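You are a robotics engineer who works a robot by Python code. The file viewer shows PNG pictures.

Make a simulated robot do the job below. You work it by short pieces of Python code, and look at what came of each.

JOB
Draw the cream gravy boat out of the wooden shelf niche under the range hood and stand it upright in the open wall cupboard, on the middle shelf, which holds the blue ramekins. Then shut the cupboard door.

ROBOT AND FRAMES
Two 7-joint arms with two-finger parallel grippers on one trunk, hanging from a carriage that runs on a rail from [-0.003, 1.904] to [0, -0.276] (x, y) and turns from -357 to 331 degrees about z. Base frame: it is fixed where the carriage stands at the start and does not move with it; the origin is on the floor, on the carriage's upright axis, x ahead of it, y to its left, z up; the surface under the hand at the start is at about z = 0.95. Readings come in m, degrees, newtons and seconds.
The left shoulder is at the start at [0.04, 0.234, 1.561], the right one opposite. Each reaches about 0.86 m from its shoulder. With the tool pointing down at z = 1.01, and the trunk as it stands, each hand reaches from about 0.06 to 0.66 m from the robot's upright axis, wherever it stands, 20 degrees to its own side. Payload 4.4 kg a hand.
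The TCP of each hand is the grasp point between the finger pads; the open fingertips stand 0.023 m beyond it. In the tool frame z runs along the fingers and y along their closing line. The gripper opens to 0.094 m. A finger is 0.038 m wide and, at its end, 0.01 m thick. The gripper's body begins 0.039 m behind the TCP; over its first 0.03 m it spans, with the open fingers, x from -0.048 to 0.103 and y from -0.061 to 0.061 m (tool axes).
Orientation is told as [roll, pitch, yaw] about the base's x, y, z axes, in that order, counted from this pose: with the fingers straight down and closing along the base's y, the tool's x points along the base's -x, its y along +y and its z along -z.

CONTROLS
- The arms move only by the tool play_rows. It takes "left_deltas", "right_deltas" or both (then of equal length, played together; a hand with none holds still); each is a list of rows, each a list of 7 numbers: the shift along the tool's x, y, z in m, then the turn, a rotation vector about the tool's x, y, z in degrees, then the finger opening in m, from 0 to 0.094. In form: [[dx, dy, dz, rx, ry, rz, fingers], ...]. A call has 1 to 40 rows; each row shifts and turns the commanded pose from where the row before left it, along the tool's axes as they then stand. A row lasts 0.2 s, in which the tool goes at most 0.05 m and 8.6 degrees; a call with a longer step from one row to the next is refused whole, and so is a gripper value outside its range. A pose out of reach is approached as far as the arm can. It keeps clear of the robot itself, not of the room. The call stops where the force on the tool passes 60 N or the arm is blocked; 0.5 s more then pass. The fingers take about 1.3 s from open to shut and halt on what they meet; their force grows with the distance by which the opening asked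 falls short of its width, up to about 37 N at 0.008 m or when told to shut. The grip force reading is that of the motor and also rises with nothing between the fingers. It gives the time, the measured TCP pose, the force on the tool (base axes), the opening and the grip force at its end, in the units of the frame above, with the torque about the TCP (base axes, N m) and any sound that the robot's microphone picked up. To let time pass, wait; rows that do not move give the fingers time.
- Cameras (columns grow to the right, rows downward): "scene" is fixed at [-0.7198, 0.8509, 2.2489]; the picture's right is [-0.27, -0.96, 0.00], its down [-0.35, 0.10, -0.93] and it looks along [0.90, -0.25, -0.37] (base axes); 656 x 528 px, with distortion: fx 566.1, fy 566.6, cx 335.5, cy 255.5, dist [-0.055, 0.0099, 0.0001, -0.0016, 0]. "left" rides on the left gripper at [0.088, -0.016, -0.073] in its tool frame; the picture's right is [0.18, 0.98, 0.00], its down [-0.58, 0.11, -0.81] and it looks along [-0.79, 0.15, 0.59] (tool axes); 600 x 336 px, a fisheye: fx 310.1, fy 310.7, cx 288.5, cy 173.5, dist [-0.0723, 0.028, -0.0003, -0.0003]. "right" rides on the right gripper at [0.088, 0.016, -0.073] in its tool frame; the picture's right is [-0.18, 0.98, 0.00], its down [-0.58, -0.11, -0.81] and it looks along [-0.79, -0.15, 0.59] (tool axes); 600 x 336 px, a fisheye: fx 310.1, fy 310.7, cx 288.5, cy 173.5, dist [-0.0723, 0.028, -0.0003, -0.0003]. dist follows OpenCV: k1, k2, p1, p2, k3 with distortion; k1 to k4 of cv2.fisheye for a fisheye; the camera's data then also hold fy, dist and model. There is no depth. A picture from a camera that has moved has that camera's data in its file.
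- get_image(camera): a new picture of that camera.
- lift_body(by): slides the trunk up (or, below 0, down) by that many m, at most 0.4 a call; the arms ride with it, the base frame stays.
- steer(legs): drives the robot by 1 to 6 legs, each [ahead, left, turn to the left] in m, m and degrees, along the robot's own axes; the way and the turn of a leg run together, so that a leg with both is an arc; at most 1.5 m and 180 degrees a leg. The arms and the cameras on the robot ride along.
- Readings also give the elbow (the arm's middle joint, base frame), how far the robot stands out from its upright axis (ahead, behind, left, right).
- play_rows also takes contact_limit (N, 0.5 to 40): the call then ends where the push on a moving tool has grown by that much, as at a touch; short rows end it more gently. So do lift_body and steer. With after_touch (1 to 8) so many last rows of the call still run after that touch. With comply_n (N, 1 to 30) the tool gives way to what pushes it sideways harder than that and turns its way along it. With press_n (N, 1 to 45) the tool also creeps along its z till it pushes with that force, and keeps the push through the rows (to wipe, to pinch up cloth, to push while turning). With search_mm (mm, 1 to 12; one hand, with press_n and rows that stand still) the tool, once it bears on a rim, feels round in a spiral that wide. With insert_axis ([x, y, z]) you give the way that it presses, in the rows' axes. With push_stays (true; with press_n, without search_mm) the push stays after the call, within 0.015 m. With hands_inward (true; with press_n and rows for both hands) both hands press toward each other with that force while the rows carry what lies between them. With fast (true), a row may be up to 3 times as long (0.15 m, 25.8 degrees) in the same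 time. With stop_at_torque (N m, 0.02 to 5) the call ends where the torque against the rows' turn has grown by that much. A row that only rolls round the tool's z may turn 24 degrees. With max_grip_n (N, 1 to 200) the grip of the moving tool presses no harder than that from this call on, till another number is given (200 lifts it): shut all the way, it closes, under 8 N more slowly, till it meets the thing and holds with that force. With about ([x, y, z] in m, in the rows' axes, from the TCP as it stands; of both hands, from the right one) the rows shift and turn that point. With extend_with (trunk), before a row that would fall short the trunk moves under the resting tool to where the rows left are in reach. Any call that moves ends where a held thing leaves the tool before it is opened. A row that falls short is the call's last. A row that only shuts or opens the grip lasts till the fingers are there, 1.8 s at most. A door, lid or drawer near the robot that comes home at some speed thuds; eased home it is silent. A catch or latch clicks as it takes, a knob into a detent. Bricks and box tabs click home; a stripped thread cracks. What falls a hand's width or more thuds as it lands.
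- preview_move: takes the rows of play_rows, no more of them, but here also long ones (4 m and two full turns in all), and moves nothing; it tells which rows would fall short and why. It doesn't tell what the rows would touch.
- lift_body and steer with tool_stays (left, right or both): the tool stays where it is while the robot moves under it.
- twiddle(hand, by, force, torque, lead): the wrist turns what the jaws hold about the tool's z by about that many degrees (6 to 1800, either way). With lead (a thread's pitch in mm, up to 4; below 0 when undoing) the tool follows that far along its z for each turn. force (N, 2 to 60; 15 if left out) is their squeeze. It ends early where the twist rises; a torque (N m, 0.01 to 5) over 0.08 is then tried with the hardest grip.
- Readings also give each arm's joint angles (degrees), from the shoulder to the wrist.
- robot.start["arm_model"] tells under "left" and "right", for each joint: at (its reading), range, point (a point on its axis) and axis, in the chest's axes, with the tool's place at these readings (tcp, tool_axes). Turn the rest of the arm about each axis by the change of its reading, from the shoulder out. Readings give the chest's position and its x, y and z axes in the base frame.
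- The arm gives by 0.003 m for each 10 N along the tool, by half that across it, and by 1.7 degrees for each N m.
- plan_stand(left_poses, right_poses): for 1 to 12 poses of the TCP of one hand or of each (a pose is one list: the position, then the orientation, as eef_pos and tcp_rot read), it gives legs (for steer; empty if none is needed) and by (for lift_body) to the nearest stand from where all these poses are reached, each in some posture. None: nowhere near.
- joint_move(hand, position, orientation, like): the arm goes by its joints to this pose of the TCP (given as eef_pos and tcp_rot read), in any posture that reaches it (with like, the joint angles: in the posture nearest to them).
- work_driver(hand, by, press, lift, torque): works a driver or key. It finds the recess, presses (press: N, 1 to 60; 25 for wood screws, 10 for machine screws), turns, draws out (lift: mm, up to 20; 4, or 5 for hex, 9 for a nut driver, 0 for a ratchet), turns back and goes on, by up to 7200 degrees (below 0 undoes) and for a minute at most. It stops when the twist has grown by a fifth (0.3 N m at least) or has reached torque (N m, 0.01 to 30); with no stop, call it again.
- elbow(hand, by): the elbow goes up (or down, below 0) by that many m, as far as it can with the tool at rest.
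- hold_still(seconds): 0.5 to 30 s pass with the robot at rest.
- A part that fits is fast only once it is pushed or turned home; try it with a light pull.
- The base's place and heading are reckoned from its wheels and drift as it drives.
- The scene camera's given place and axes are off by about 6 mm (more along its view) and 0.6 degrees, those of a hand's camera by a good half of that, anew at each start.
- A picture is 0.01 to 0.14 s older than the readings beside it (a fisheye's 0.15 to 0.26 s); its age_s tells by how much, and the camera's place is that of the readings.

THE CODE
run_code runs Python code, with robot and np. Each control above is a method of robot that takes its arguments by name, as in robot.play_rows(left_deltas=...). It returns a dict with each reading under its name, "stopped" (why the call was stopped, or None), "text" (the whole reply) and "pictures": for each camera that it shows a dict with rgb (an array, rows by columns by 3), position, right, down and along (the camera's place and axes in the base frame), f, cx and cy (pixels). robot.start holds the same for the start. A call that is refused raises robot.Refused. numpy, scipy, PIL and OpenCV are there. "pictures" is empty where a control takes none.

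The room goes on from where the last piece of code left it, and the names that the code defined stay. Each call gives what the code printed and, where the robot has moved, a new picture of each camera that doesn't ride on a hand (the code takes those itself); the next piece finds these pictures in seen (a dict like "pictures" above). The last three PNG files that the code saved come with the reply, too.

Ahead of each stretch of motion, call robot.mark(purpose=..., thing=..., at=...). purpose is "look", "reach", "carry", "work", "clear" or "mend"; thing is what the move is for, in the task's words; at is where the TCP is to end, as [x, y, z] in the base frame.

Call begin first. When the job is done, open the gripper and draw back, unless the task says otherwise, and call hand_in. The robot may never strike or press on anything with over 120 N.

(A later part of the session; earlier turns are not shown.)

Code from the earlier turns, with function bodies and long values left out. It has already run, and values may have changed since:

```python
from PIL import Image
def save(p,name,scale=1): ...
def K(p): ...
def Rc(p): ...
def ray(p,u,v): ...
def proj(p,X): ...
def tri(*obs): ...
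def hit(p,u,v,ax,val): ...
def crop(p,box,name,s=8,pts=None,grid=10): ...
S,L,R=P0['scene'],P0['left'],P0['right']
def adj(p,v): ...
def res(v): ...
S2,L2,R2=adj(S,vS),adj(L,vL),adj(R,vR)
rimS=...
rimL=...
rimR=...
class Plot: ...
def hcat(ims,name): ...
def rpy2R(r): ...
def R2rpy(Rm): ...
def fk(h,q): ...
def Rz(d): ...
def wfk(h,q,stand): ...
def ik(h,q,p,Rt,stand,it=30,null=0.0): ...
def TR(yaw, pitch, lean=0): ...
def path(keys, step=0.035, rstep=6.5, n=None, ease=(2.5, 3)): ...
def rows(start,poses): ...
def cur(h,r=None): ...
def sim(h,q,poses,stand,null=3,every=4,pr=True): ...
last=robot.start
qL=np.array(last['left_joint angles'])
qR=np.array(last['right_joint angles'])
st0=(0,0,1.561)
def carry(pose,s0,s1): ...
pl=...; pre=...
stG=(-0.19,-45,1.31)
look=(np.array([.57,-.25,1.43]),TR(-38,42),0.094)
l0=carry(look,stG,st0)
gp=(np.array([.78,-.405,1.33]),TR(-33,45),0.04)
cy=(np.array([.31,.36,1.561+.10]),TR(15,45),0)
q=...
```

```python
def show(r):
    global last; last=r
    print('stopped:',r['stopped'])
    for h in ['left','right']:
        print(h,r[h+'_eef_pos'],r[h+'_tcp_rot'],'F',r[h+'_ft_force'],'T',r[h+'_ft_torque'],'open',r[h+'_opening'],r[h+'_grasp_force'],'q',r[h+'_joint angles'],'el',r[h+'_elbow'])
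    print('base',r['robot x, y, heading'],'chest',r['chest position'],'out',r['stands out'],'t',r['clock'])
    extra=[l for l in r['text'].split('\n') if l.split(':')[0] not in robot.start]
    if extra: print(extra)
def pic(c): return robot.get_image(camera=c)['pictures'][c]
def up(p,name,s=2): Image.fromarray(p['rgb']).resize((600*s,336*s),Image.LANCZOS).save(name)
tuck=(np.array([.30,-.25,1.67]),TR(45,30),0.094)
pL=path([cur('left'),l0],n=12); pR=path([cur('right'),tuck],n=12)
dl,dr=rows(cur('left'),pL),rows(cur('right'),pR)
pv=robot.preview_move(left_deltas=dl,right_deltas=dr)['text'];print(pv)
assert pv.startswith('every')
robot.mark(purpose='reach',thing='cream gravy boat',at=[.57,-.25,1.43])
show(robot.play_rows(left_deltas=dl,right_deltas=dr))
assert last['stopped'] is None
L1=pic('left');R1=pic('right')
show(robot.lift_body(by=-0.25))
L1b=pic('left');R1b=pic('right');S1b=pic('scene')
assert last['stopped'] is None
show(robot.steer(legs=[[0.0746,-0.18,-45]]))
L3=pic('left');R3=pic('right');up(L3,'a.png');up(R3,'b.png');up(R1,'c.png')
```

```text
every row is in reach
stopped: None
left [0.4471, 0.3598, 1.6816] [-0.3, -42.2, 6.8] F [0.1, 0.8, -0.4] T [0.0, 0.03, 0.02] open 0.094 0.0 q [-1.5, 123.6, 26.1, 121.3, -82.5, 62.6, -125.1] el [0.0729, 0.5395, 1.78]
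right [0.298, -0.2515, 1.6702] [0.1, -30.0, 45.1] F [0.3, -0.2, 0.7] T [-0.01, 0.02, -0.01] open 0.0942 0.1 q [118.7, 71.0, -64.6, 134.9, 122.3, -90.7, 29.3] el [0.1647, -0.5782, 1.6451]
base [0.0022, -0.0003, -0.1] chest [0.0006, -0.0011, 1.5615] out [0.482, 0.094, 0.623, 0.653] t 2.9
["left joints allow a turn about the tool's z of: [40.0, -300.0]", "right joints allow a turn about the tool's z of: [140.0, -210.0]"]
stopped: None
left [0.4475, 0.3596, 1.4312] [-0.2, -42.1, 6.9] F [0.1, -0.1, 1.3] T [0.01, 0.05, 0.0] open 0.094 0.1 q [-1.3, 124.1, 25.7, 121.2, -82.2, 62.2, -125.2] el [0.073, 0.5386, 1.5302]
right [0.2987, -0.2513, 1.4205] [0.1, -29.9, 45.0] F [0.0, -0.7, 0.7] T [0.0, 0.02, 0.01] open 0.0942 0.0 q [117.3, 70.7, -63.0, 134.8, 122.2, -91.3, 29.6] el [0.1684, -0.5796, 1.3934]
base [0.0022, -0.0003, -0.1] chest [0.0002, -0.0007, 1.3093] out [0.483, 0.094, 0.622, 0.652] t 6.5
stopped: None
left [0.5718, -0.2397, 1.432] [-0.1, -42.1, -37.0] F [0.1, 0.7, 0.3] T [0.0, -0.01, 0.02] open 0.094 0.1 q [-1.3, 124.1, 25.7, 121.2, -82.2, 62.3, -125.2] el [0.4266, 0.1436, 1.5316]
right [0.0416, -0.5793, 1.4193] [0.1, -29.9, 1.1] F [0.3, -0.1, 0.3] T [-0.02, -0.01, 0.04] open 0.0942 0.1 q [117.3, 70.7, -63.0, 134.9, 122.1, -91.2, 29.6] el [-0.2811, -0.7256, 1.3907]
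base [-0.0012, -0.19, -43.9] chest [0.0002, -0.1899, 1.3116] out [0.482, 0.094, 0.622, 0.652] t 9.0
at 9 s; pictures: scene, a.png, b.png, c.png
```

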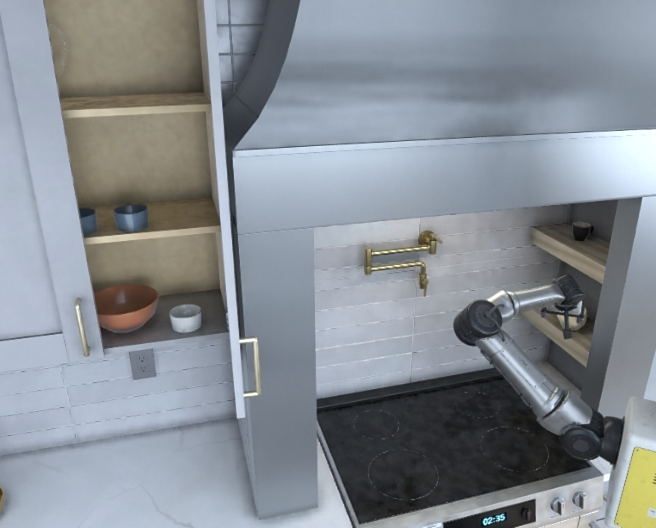

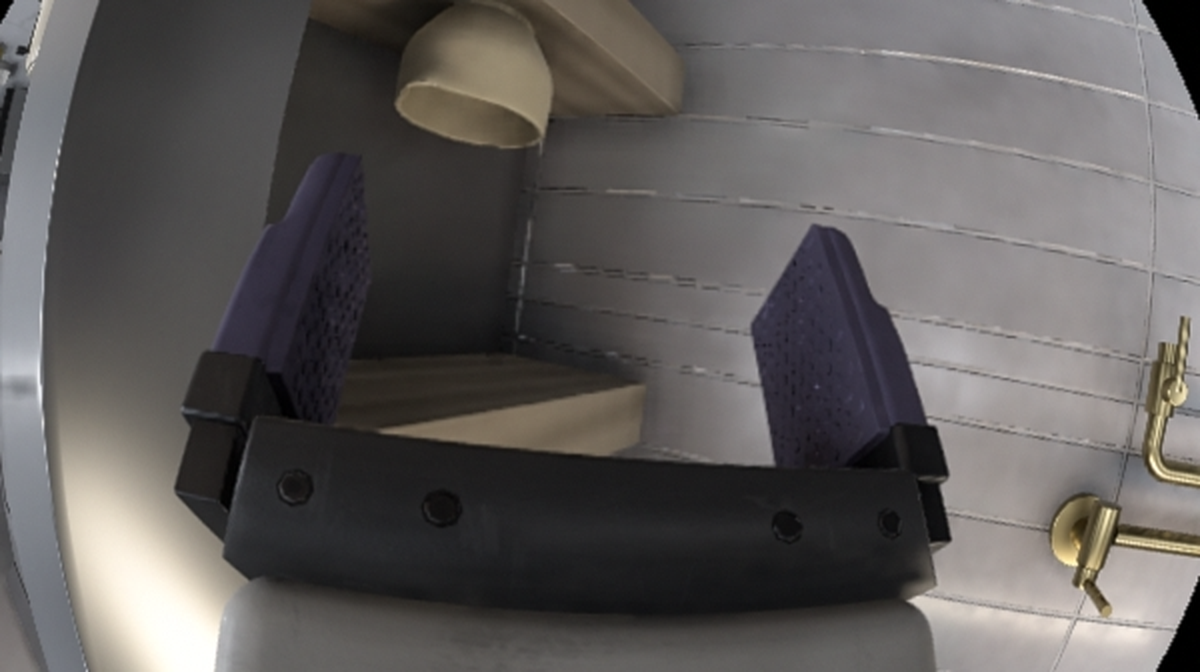

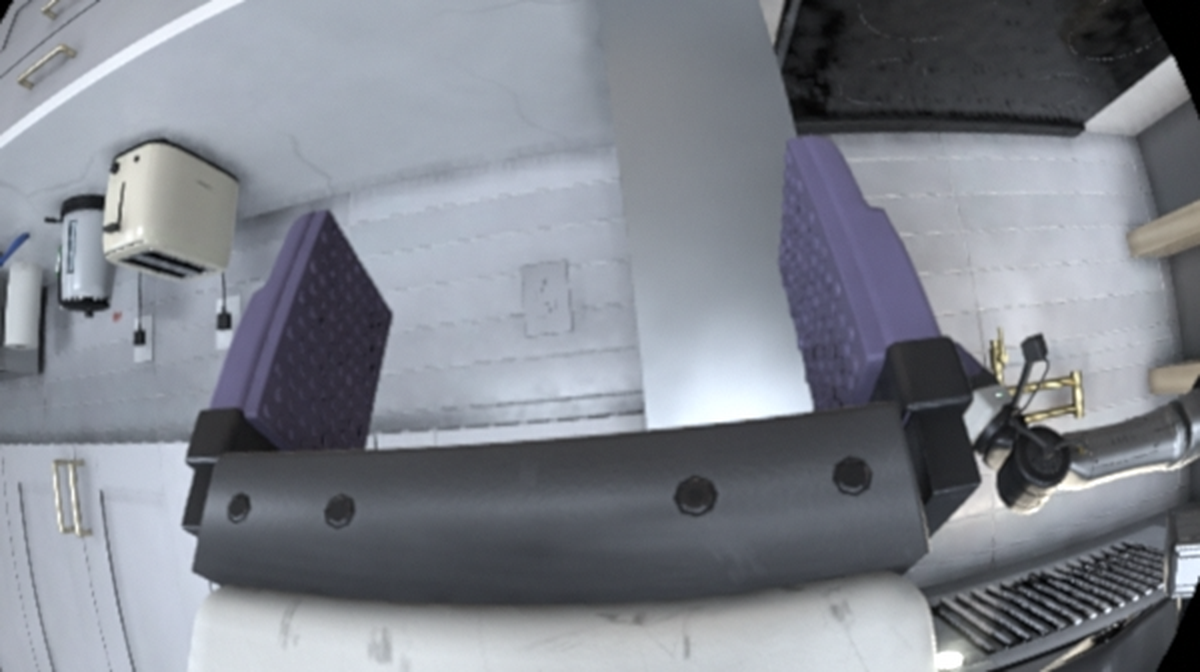

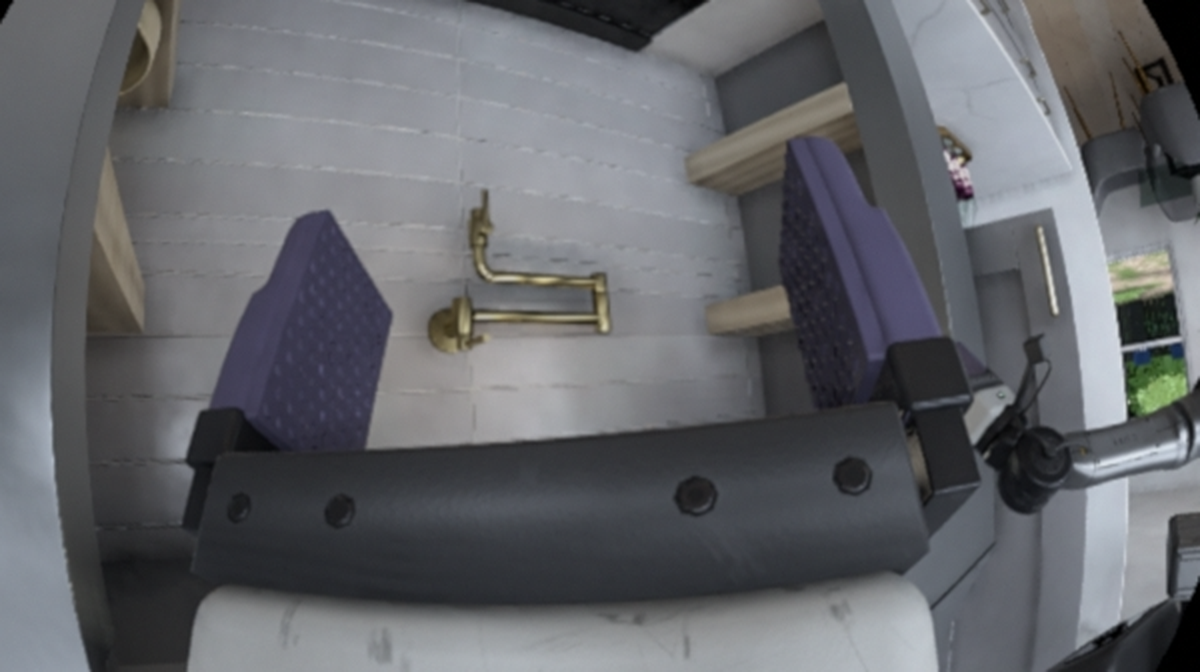

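```python
def gam(p,g=0.7):
    q=dict(p); q['rgb']=(255*(p['rgb']/255.)**g).astype(np.uint8); return q
crop(gam(L3),(185,0,295,85),'a.png',10,grid=5)
X=[[.981,-.3916,1.2516],[.981,-.3916,1.198],[.981,-.3916,1.5025],[.981,-.3916,1.5577],[.981,-.55,1.5025],[.981,-.55,1.2516],[.582,-.39,1.38],[.582,-.39,1.42],[.496,-.39,1.40],[.496,-.39,1.45]]
crop(gam(L3),(0,0,400,260),'b.png',3,pts=proj(L3,X),grid=20)
up(L1b,'c.png')
print(L3['position'])
```

```text
[ 0.4717 -0.1849  1.427 ]
at 9 s; pictures: a.png, b.png, c.png
```

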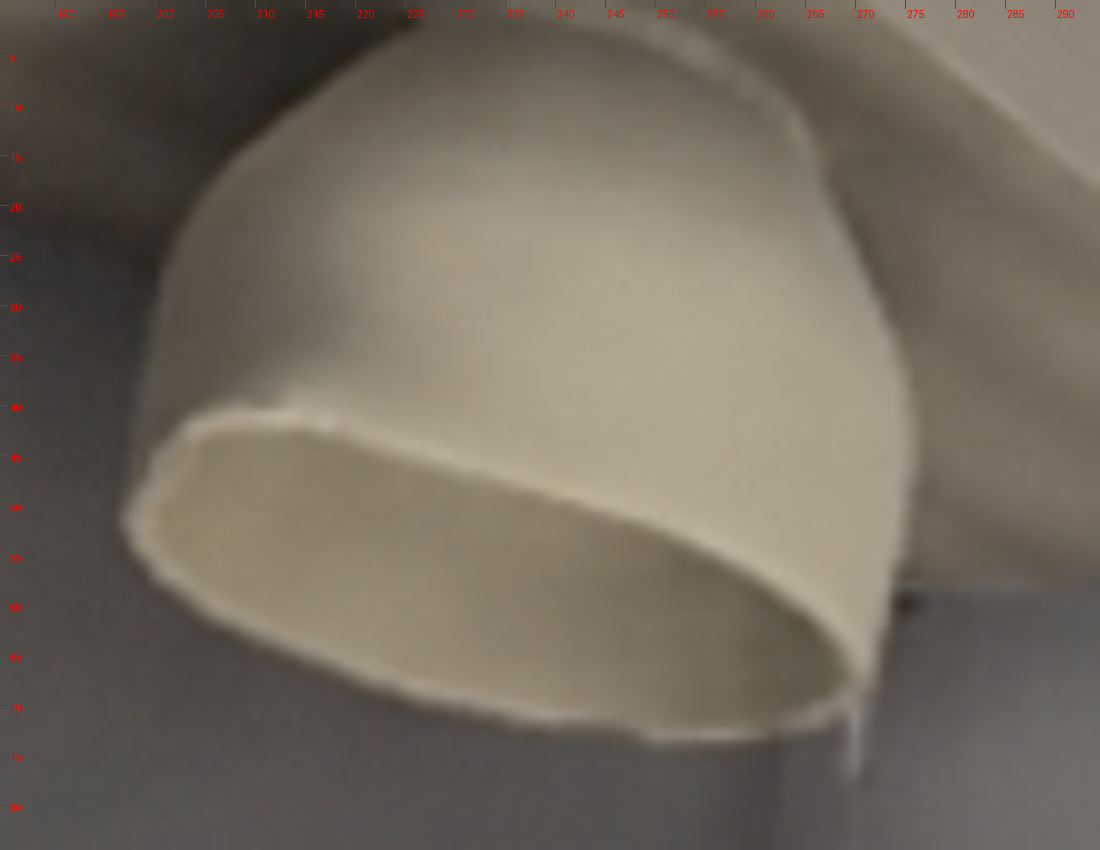

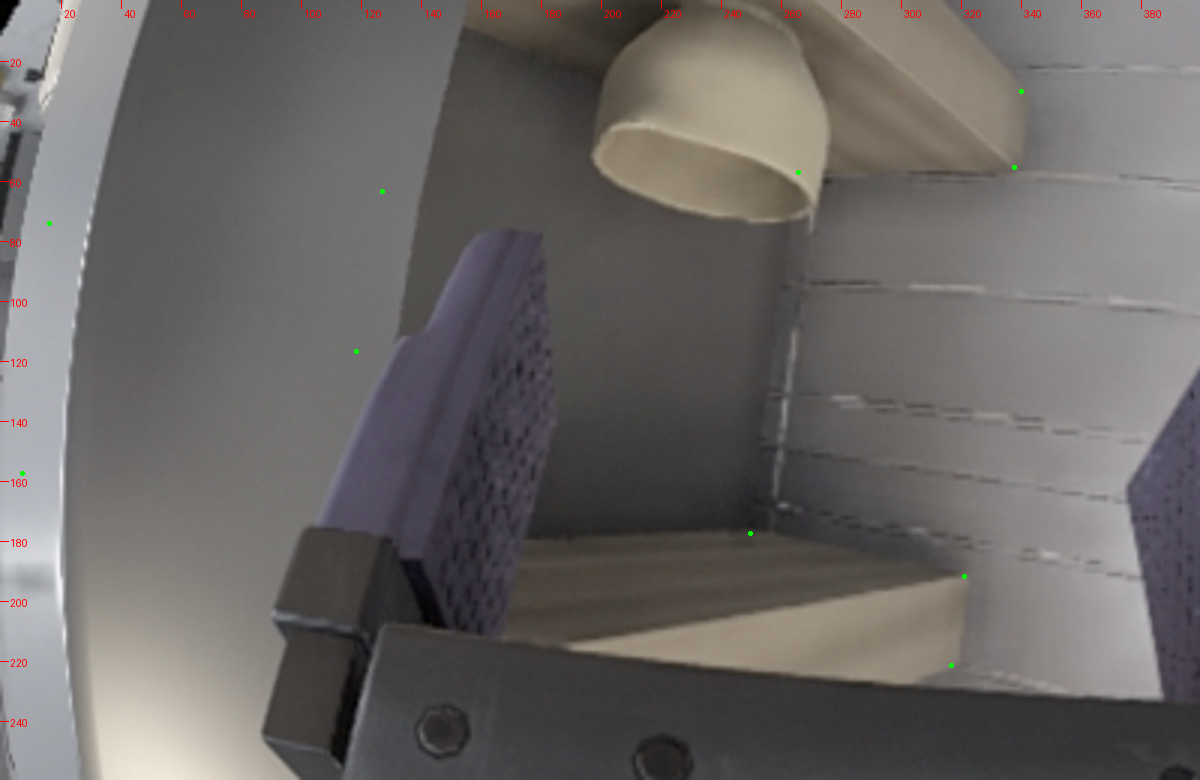

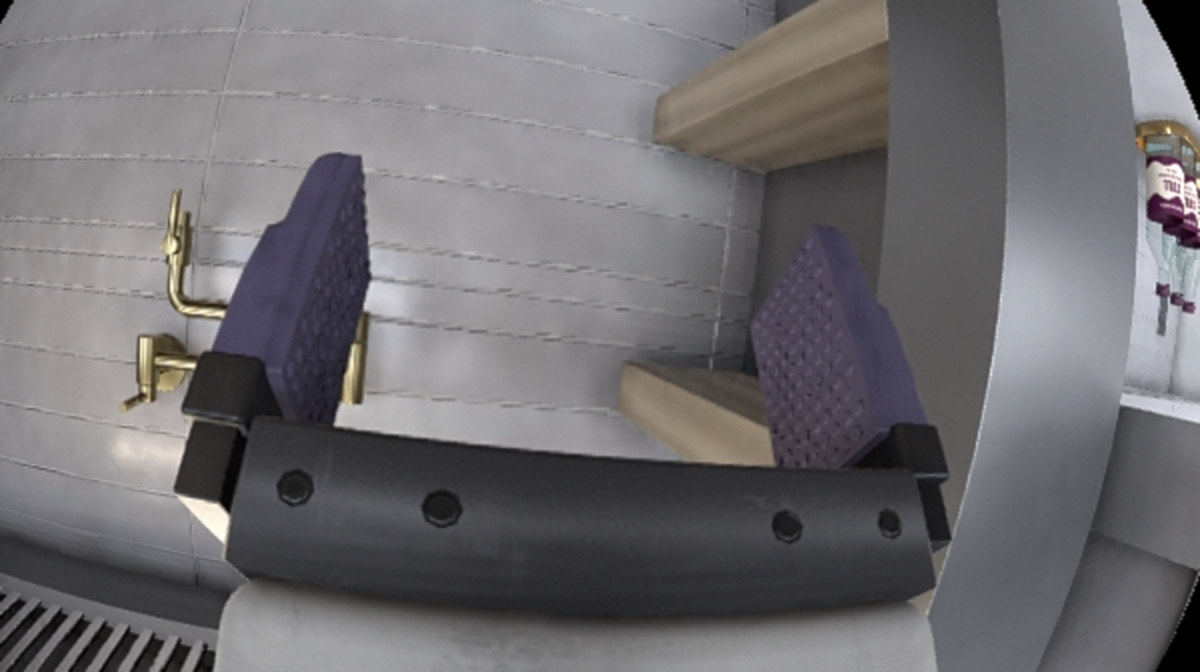

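```python
def c2p(pts,x0,y0,s): return [(x/s+x0-.5,y/s+y0-.5) for x,y in pts]
rim3=c2p([(230,415),(280,415),(330,422),(400,447),(500,478),(600,505),(700,540),(780,590),(835,640),(860,685),(830,712),(780,730),(690,738),(560,722),(430,700),(300,655),(210,612),(155,568),(133,520),(155,470),(185,432)],185,0,10)
ims=[]
for z in [1.32,1.325,1.33]:
    pl=Plot(.65,.85,-.52,-.36,2400)
    for p,rm,c in [(S2,rimS,'red'),(L2,rimL,'green'),(R2,rimR,'blue'),(L3,rim3,'black')]:
        X=np.array([hit(p,u,w,2,z) for u,w in rm]); pl.line(np.r_[X,X[:1]],c); pl.pts(X,c)
    ims.append(pl.im)
hcat(ims,'a.png')
print('foot',[hit(L3,u,w,2,1.255) for u,w in c2p([(600,5),(700,35),(770,85),(810,135)],185,0,10)])
print('shelf edge',hit(L3,275,3,2,1.2516),hit(L3,336,56,2,1.2516),'upper edge',hit(L3,190,214,2,1.5025),hit(L3,321,192.5,2,1.5025))
print('post',hit(L3,141,63,1,-.388),hit(L3,29.5,74,1,-.388))
```

```text
foot [array([ 0.7358, -0.4199,  1.255 ]), array([ 0.7481, -0.4133,  1.255 ]), array([ 0.7643, -0.4136,  1.255 ]), array([ 0.7801, -0.4177,  1.255 ])]
shelf edge [ 0.7623 -0.3924  1.2516] [ 0.9843 -0.396   1.2516] upper edge [ 0.6704 -0.3927  1.5025] [ 0.9712 -0.3873  1.5025]
post [ 0.5935 -0.388   1.3777] [ 0.5055 -0.388   1.3992]
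at 9 s; pictures: a.png
```

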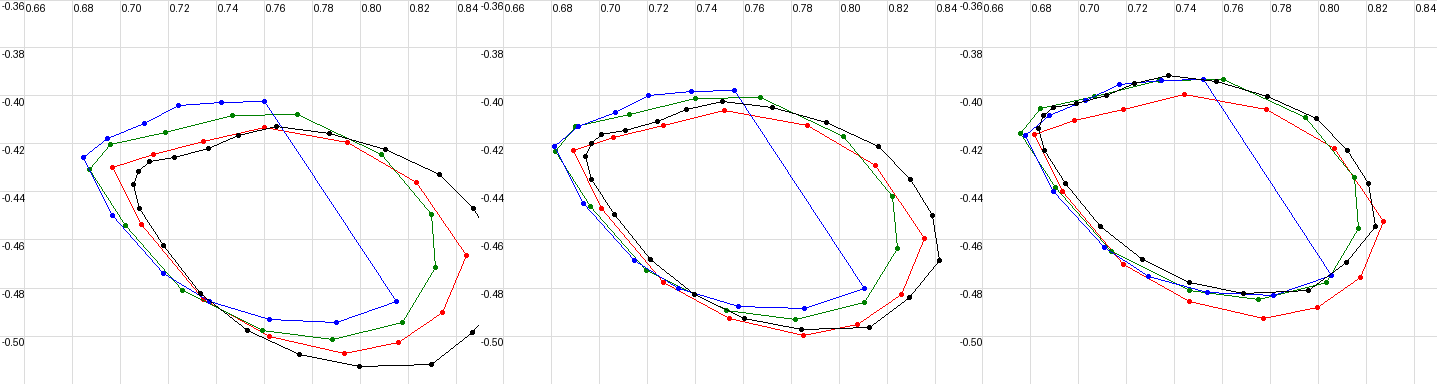

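```python
Rg=TR(-31,45); G=np.array([.786,-.404,1.331])
pg=(G-0.065*Rg[:,2],Rg,0.045)
via=(G-0.065*Rg[:,2]+np.array([-.06,.045,.032]),TR(-33,44),0.055)
ps=path([cur('left'),via,pg],step=0.03)
stG=(-0.19,-43.9,1.3116)
sim('left',last['left_joint angles'],ps,stG)
dl=rows(cur('left'),ps)
pv=robot.preview_move(left_deltas=dl)['text'];print(pv); assert pv.startswith('every')
robot.mark(purpose='reach',thing='cream gravy boat',at=[float(a) for a in G])
show(robot.play_rows(left_deltas=dl))
L4=pic('left');R4=pic('right')
rimX=np.array([hit(L3,u,w,2,1.33) for u,w in rim3])
crop(gam(L4),(0,0,600,336),'a.png',2,pts=proj(L4,np.r_[rimX,[G]]),grid=20)
```

```text
3 [ -17.  132.   29.  108.  -84.   54. -125.] el [0.45 0.08 1.55] wr [ 0.55  -0.236  1.54 ] e 0.0000
7 [ -34.  140.   32.   89.  -85.   47. -127.] el [ 0.49 -0.01  1.54] wr [ 0.629 -0.305  1.505] e 0.0000
9 [ -38.  142.   33.   84.  -84.   45. -128.] el [ 0.49 -0.04  1.53] wr [ 0.648 -0.321  1.492] e 0.0000
every row is in reach
stopped: None
left [0.7455, -0.3822, 1.3779] [-0.2, -44.8, -30.8] F [0.0, 0.3, 0.5] T [-0.02, 0.01, 0.03] open 0.0453 0.1 q [-41.1, 138.9, 39.5, 84.2, -88.1, 49.4, -127.5] el [0.5054, -0.0303, 1.5183]
right [0.0412, -0.5799, 1.4205] [0.1, -29.9, 1.1] F [0.0, -0.2, 0.7] T [-0.01, 0.03, 0.01] open 0.0942 0.0 q [117.2, 70.8, -63.0, 134.9, 122.1, -91.2, 29.6] el [-0.2835, -0.7228, 1.3928]
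base [-0.0012, -0.1903, -43.9] chest [-0.0, -0.1904, 1.3121] out [0.706, 0.094, 0.548, 0.653] t 11.5
["left joints allow a turn about the tool's z of: [40.0, -300.0]"]
at 11 s; pictures: scene, a.png
```

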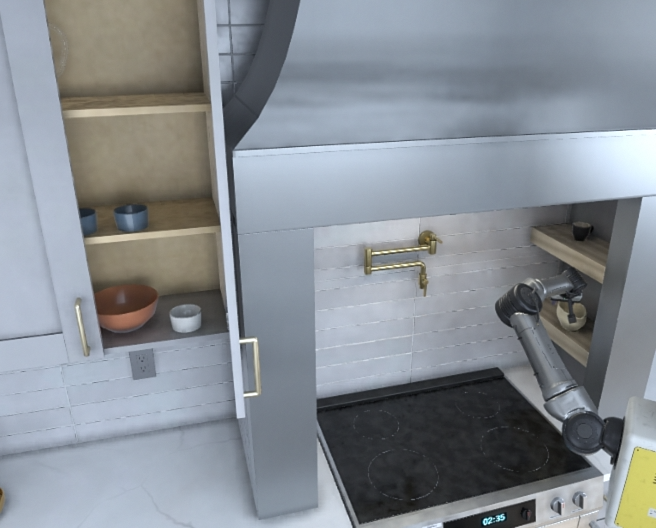

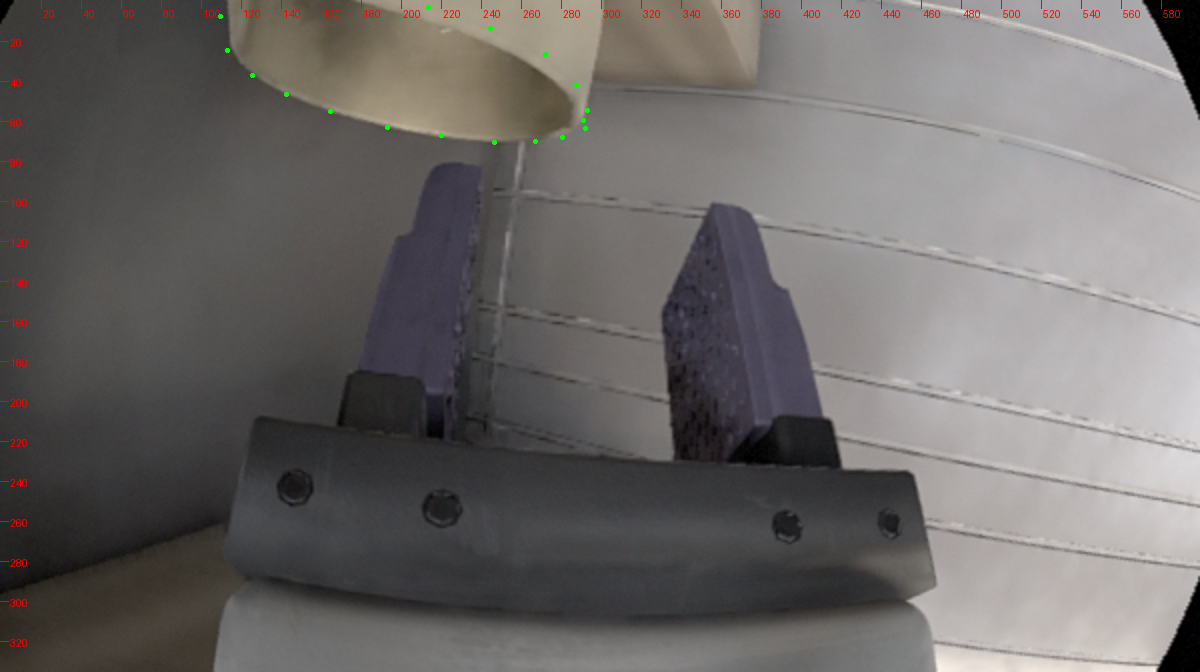

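```python
q=dict(L4); a=L4['rgb'].astype(float); q['rgb']=np.clip((a-40)*1.8,0,255).astype(np.uint8)
crop(q,(170,0,320,90),'a.png',8,pts=proj(L4,np.r_[rimX,[G]]),grid=10)
up(R4,'b.png')
p,Rm,g=cur('left')
print('finger corners',proj(L4,p+np.array([[.019,-.0226,.023],[.019,.0226,.023],[-.019,.0226,.023]])@Rm.T))
```

```text
finger corners [[236.3393  71.0652]
 [351.8652  88.5885]
 [326.2092 149.6926]]
at 11 s; pictures: a.png, b.png
```

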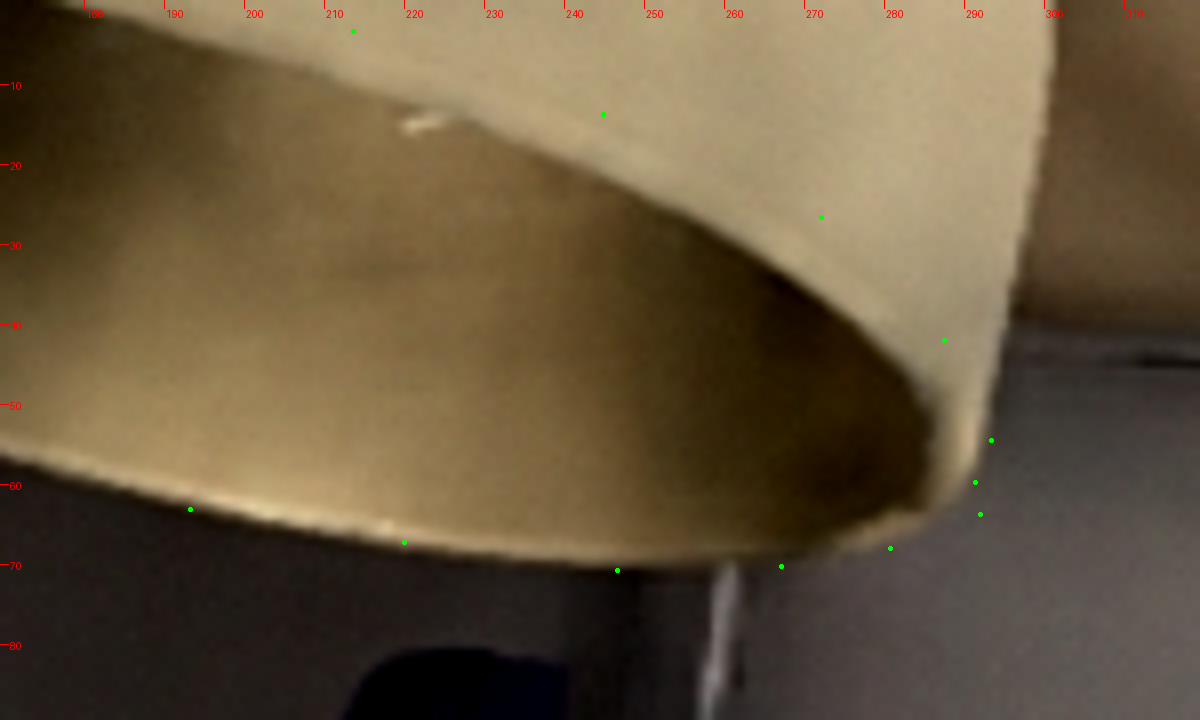

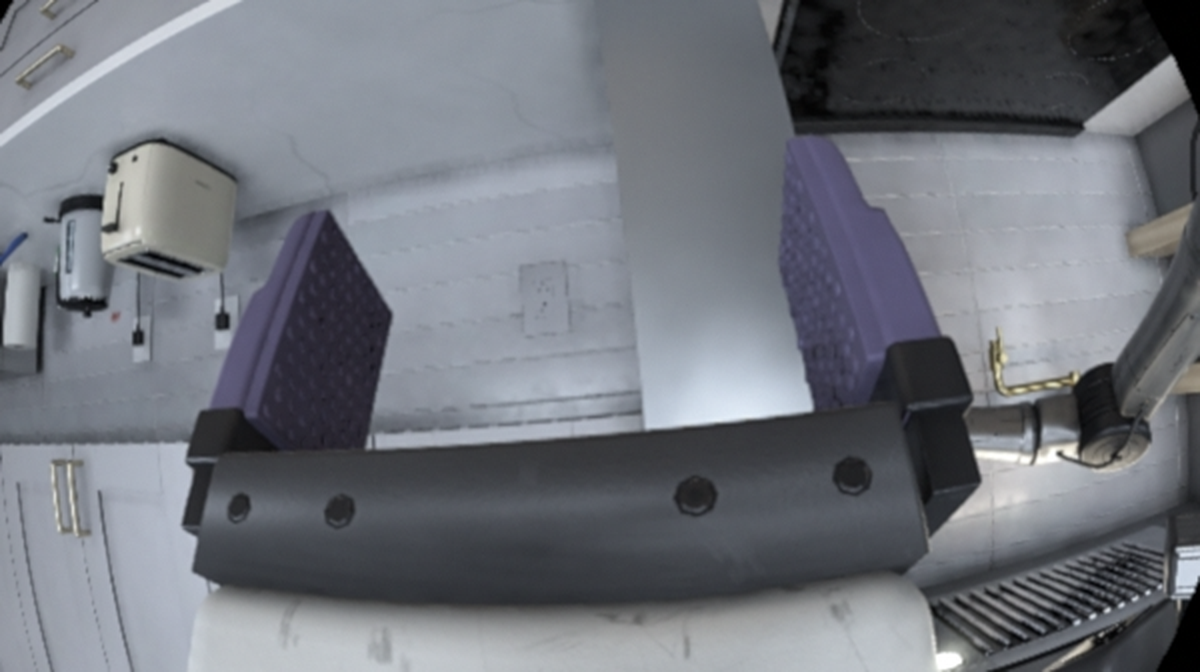

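```python
rim4=c2p([(150,12),(300,55),(480,110),(620,170),(760,245),(860,312),(925,375),(950,440),(930,500),(860,530),(700,560),(500,548),(300,520),(100,477)],170,0,8)
tg=Rz(-31)
for z in [1.329,1.331,1.333]:
    X4=np.array([hit(L4,u,w,2,z) for u,w in rim4]); X3=np.array([hit(L3,u,w,2,z) for u,w in rim3])
    print(z,'\n',((X4-G)@tg)[:,:2].T.round(3),'\n',((X3-G)@tg)[2:17,:2].T.round(3))
# silhouette of the outer wall in the plane through G across the tangent
for u,w in c2p([(978,440),(1005,330),(1035,200),(1055,60),(1057,5)],170,0,8):
    o,d=ray(L4,u,w); t=((G-o)@tg[:,0]-0.0)/(d@tg[:,0]); print(((o+t*d-G)@tg).round(4))
```

```text
1.329 
 [[-0.064 -0.06  -0.055 -0.048 -0.039 -0.029 -0.018 -0.003  0.017  0.031  0.054  0.059  0.055  0.041]
 [-0.044 -0.038 -0.03  -0.024 -0.017 -0.011 -0.006 -0.002 -0.001 -0.005 -0.017 -0.035 -0.052 -0.068]] 
 [[-0.079 -0.071 -0.062 -0.055 -0.044 -0.026 -0.004  0.018  0.036  0.051  0.063  0.06   0.053  0.03   0.008]
 [-0.051 -0.045 -0.035 -0.025 -0.015 -0.006 -0.001  0.002 -0.003 -0.01  -0.024 -0.043 -0.062 -0.077 -0.085]]
1.331 
 [[-0.069 -0.065 -0.06  -0.054 -0.045 -0.036 -0.025 -0.011  0.008  0.022  0.043  0.048  0.044  0.031]
 [-0.042 -0.037 -0.03  -0.023 -0.017 -0.011 -0.006 -0.003 -0.002 -0.006 -0.017 -0.034 -0.05  -0.065]] 
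 [[-0.085 -0.078 -0.069 -0.062 -0.051 -0.033 -0.012  0.01   0.028  0.042  0.054  0.051  0.044  0.021 -0.   ]
 [-0.049 -0.043 -0.034 -0.024 -0.014 -0.006 -0.     0.002 -0.002 -0.01  -0.023 -0.042 -0.06  -0.075 -0.082]]
1.333 
 [[-0.074 -0.07  -0.065 -0.059 -0.051 -0.043 -0.033 -0.019 -0.002  0.012  0.032  0.037  0.033  0.021]
 [-0.041 -0.035 -0.029 -0.023 -0.017 -0.011 -0.007 -0.004 -0.003 -0.006 -0.017 -0.033 -0.049 -0.063]] 
 [[-0.091 -0.084 -0.075 -0.068 -0.058 -0.04  -0.02   0.002  0.019  0.034  0.045  0.042  0.035  0.013 -0.008]
 [-0.048 -0.042 -0.033 -0.023 -0.013 -0.005  0.001  0.003 -0.001 -0.009 -0.022 -0.041 -0.058 -0.073 -0.08 ]]
[-0.     -0.0002 -0.003 ]
[ 0.      0.0006 -0.0111]
[-0.      0.0013 -0.021 ]
[ 0.      0.0013 -0.032 ]
[ 0.      0.0009 -0.0365]
at 11 s; pictures: none, as the robot has not moved
```

```python
G2=G+tg@np.array([0.003,-0.004,0.0])
ps=path([cur('left'),(G2,Rg,0.036)],n=6,ease=(1.5,2))
robot.mark(purpose='reach',thing='cream gravy boat',at=[float(a) for a in G2])
show(robot.play_rows(left_deltas=rows(cur('left'),ps),contact_limit=5))
L5=pic('left')
if last['stopped'] is None:
    show(robot.play_rows(left_deltas=[[0,0,0,0,0,0,0]],max_grip_n=30))
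L6=pic('left')
up(gam(L5),'a.png');up(gam(L6),'b.png')
```

```text
stopped: None
left [0.7874, -0.4088, 1.3307] [-0.1, -45.2, -30.8] F [0.3, 0.0, -0.6] T [-0.02, 0.0, -0.03] open 0.0362 0.0 q [-50.4, 142.5, 39.7, 74.5, -87.4, 43.4, -130.1] el [0.5232, -0.0729, 1.4906]
right [0.0413, -0.5799, 1.4204] [0.1, -29.9, 1.1] F [0.1, -0.3, 0.6] T [-0.01, -0.02, -0.01] open 0.0942 0.1 q [117.2, 70.8, -63.0, 134.9, 122.1, -91.2, 29.6] el [-0.2835, -0.7228, 1.3928]
base [-0.0012, -0.1903, -43.9] chest [0.0004, -0.1911, 1.3122] out [0.753, 0.094, 0.528, 0.653] t 15.1
["left joints allow a turn about the tool's z of: [40.0, -300.0]"]
stopped: None
left [0.7878, -0.4089, 1.331] [0.0, -45.4, -31.5] F [0.5, 0.6, 2.5] T [0.1, -0.05, 0.0] open 0.0056 34.4 q [-50.4, 142.4, 39.8, 74.4, -87.3, 43.2, -130.7] el [0.5208, -0.0737, 1.4879]
right [0.0415, -0.5799, 1.4204] [0.1, -29.9, 1.1] F [-0.3, 0.8, 0.3] T [-0.03, 0.0, -0.05] open 0.0942 0.2 q [117.2, 70.8, -63.0, 134.9, 122.1, -91.2, 29.6] el [-0.2835, -0.7228, 1.3928]
base [-0.0012, -0.1903, -43.9] chest [0.0006, -0.1911, 1.3122] out [0.75, 0.094, 0.528, 0.653] t 16.6
['left_mean force: [0.1, -0.34, 0.6]', 'right_mean force: [-0.2, 0.24, 0.04]', "left joints allow a turn about the tool's z of: [40.0, -300.0]"]
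at 17 s; pictures: scene, a.png, b.png
```

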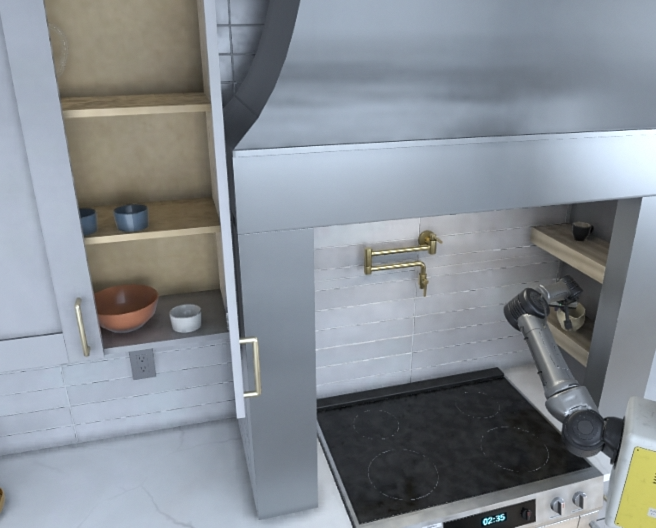

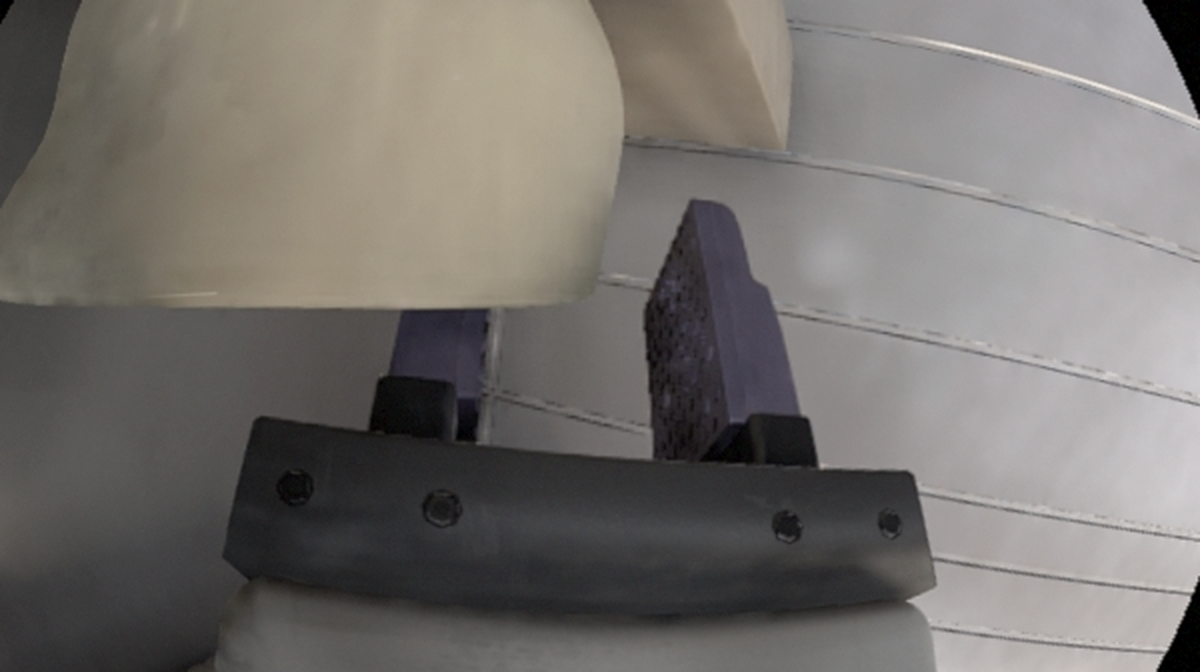

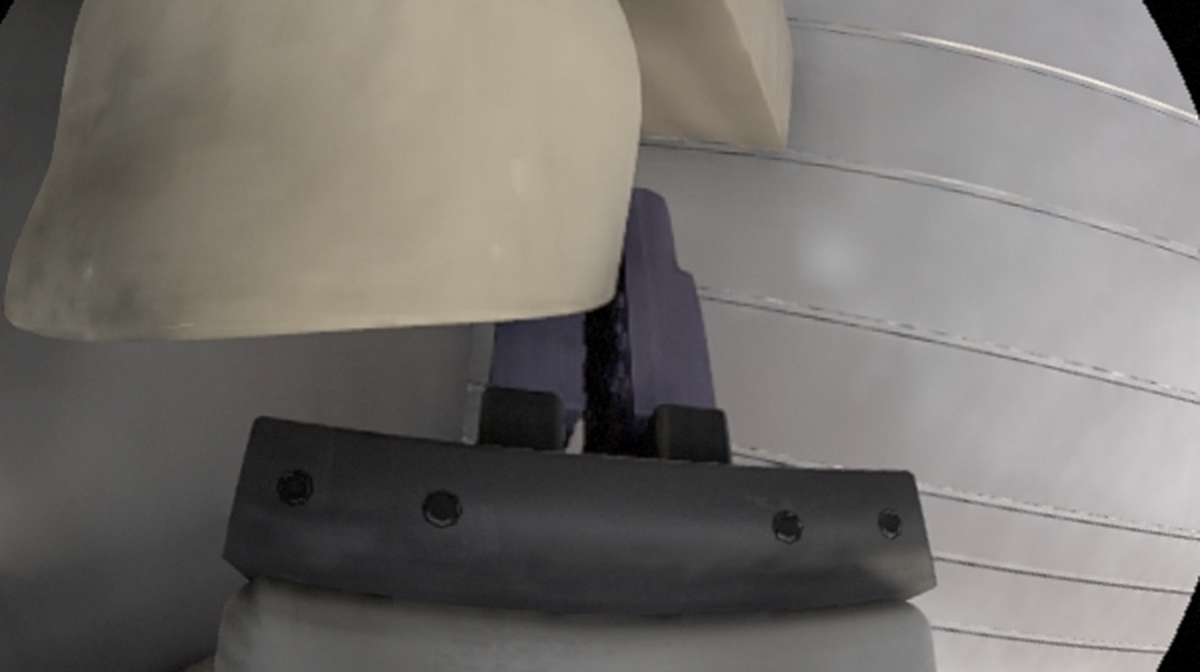

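```python
c=cur('left'); Gc=c
ps=path([c,(c[0]+[-.004,.004,.018],c[1],0)],n=4)
ps=[(a,b,0) for a,b,_ in ps]
robot.mark(purpose='carry',thing='cream gravy boat',at=[.47,-.15,1.41])
show(robot.play_rows(left_deltas=rows(c,ps)))
L7=pic('left');up(gam(L7),'a.png')
S7=pic('scene');crop(S7,(520,250,620,360),'b.png',8)
```

```text
stopped: None
left [0.7848, -0.4042, 1.3472] [0.3, -45.3, -31.5] F [0.2, 0.3, -3.9] T [0.14, -0.07, 0.02] open 0.0056 34.3 q [-48.7, 142.2, 40.0, 74.6, -85.9, 44.8, -132.2] el [0.5163, -0.0683, 1.4989]
right [0.0411, -0.5798, 1.4205] [0.1, -29.9, 1.1] F [0.3, -0.5, 0.3] T [0.03, 0.01, 0.0] open 0.0942 0.1 q [117.2, 70.8, -63.0, 134.9, 122.1, -91.2, 29.6] el [-0.2835, -0.7228, 1.3928]
base [-0.0012, -0.1903, -43.9] chest [0.0001, -0.191, 1.3122] out [0.745, 0.094, 0.529, 0.653] t 17.7
["left joints allow a turn about the tool's z of: [40.0, -300.0]"]
at 18 s; pictures: scene, a.png, b.png
```

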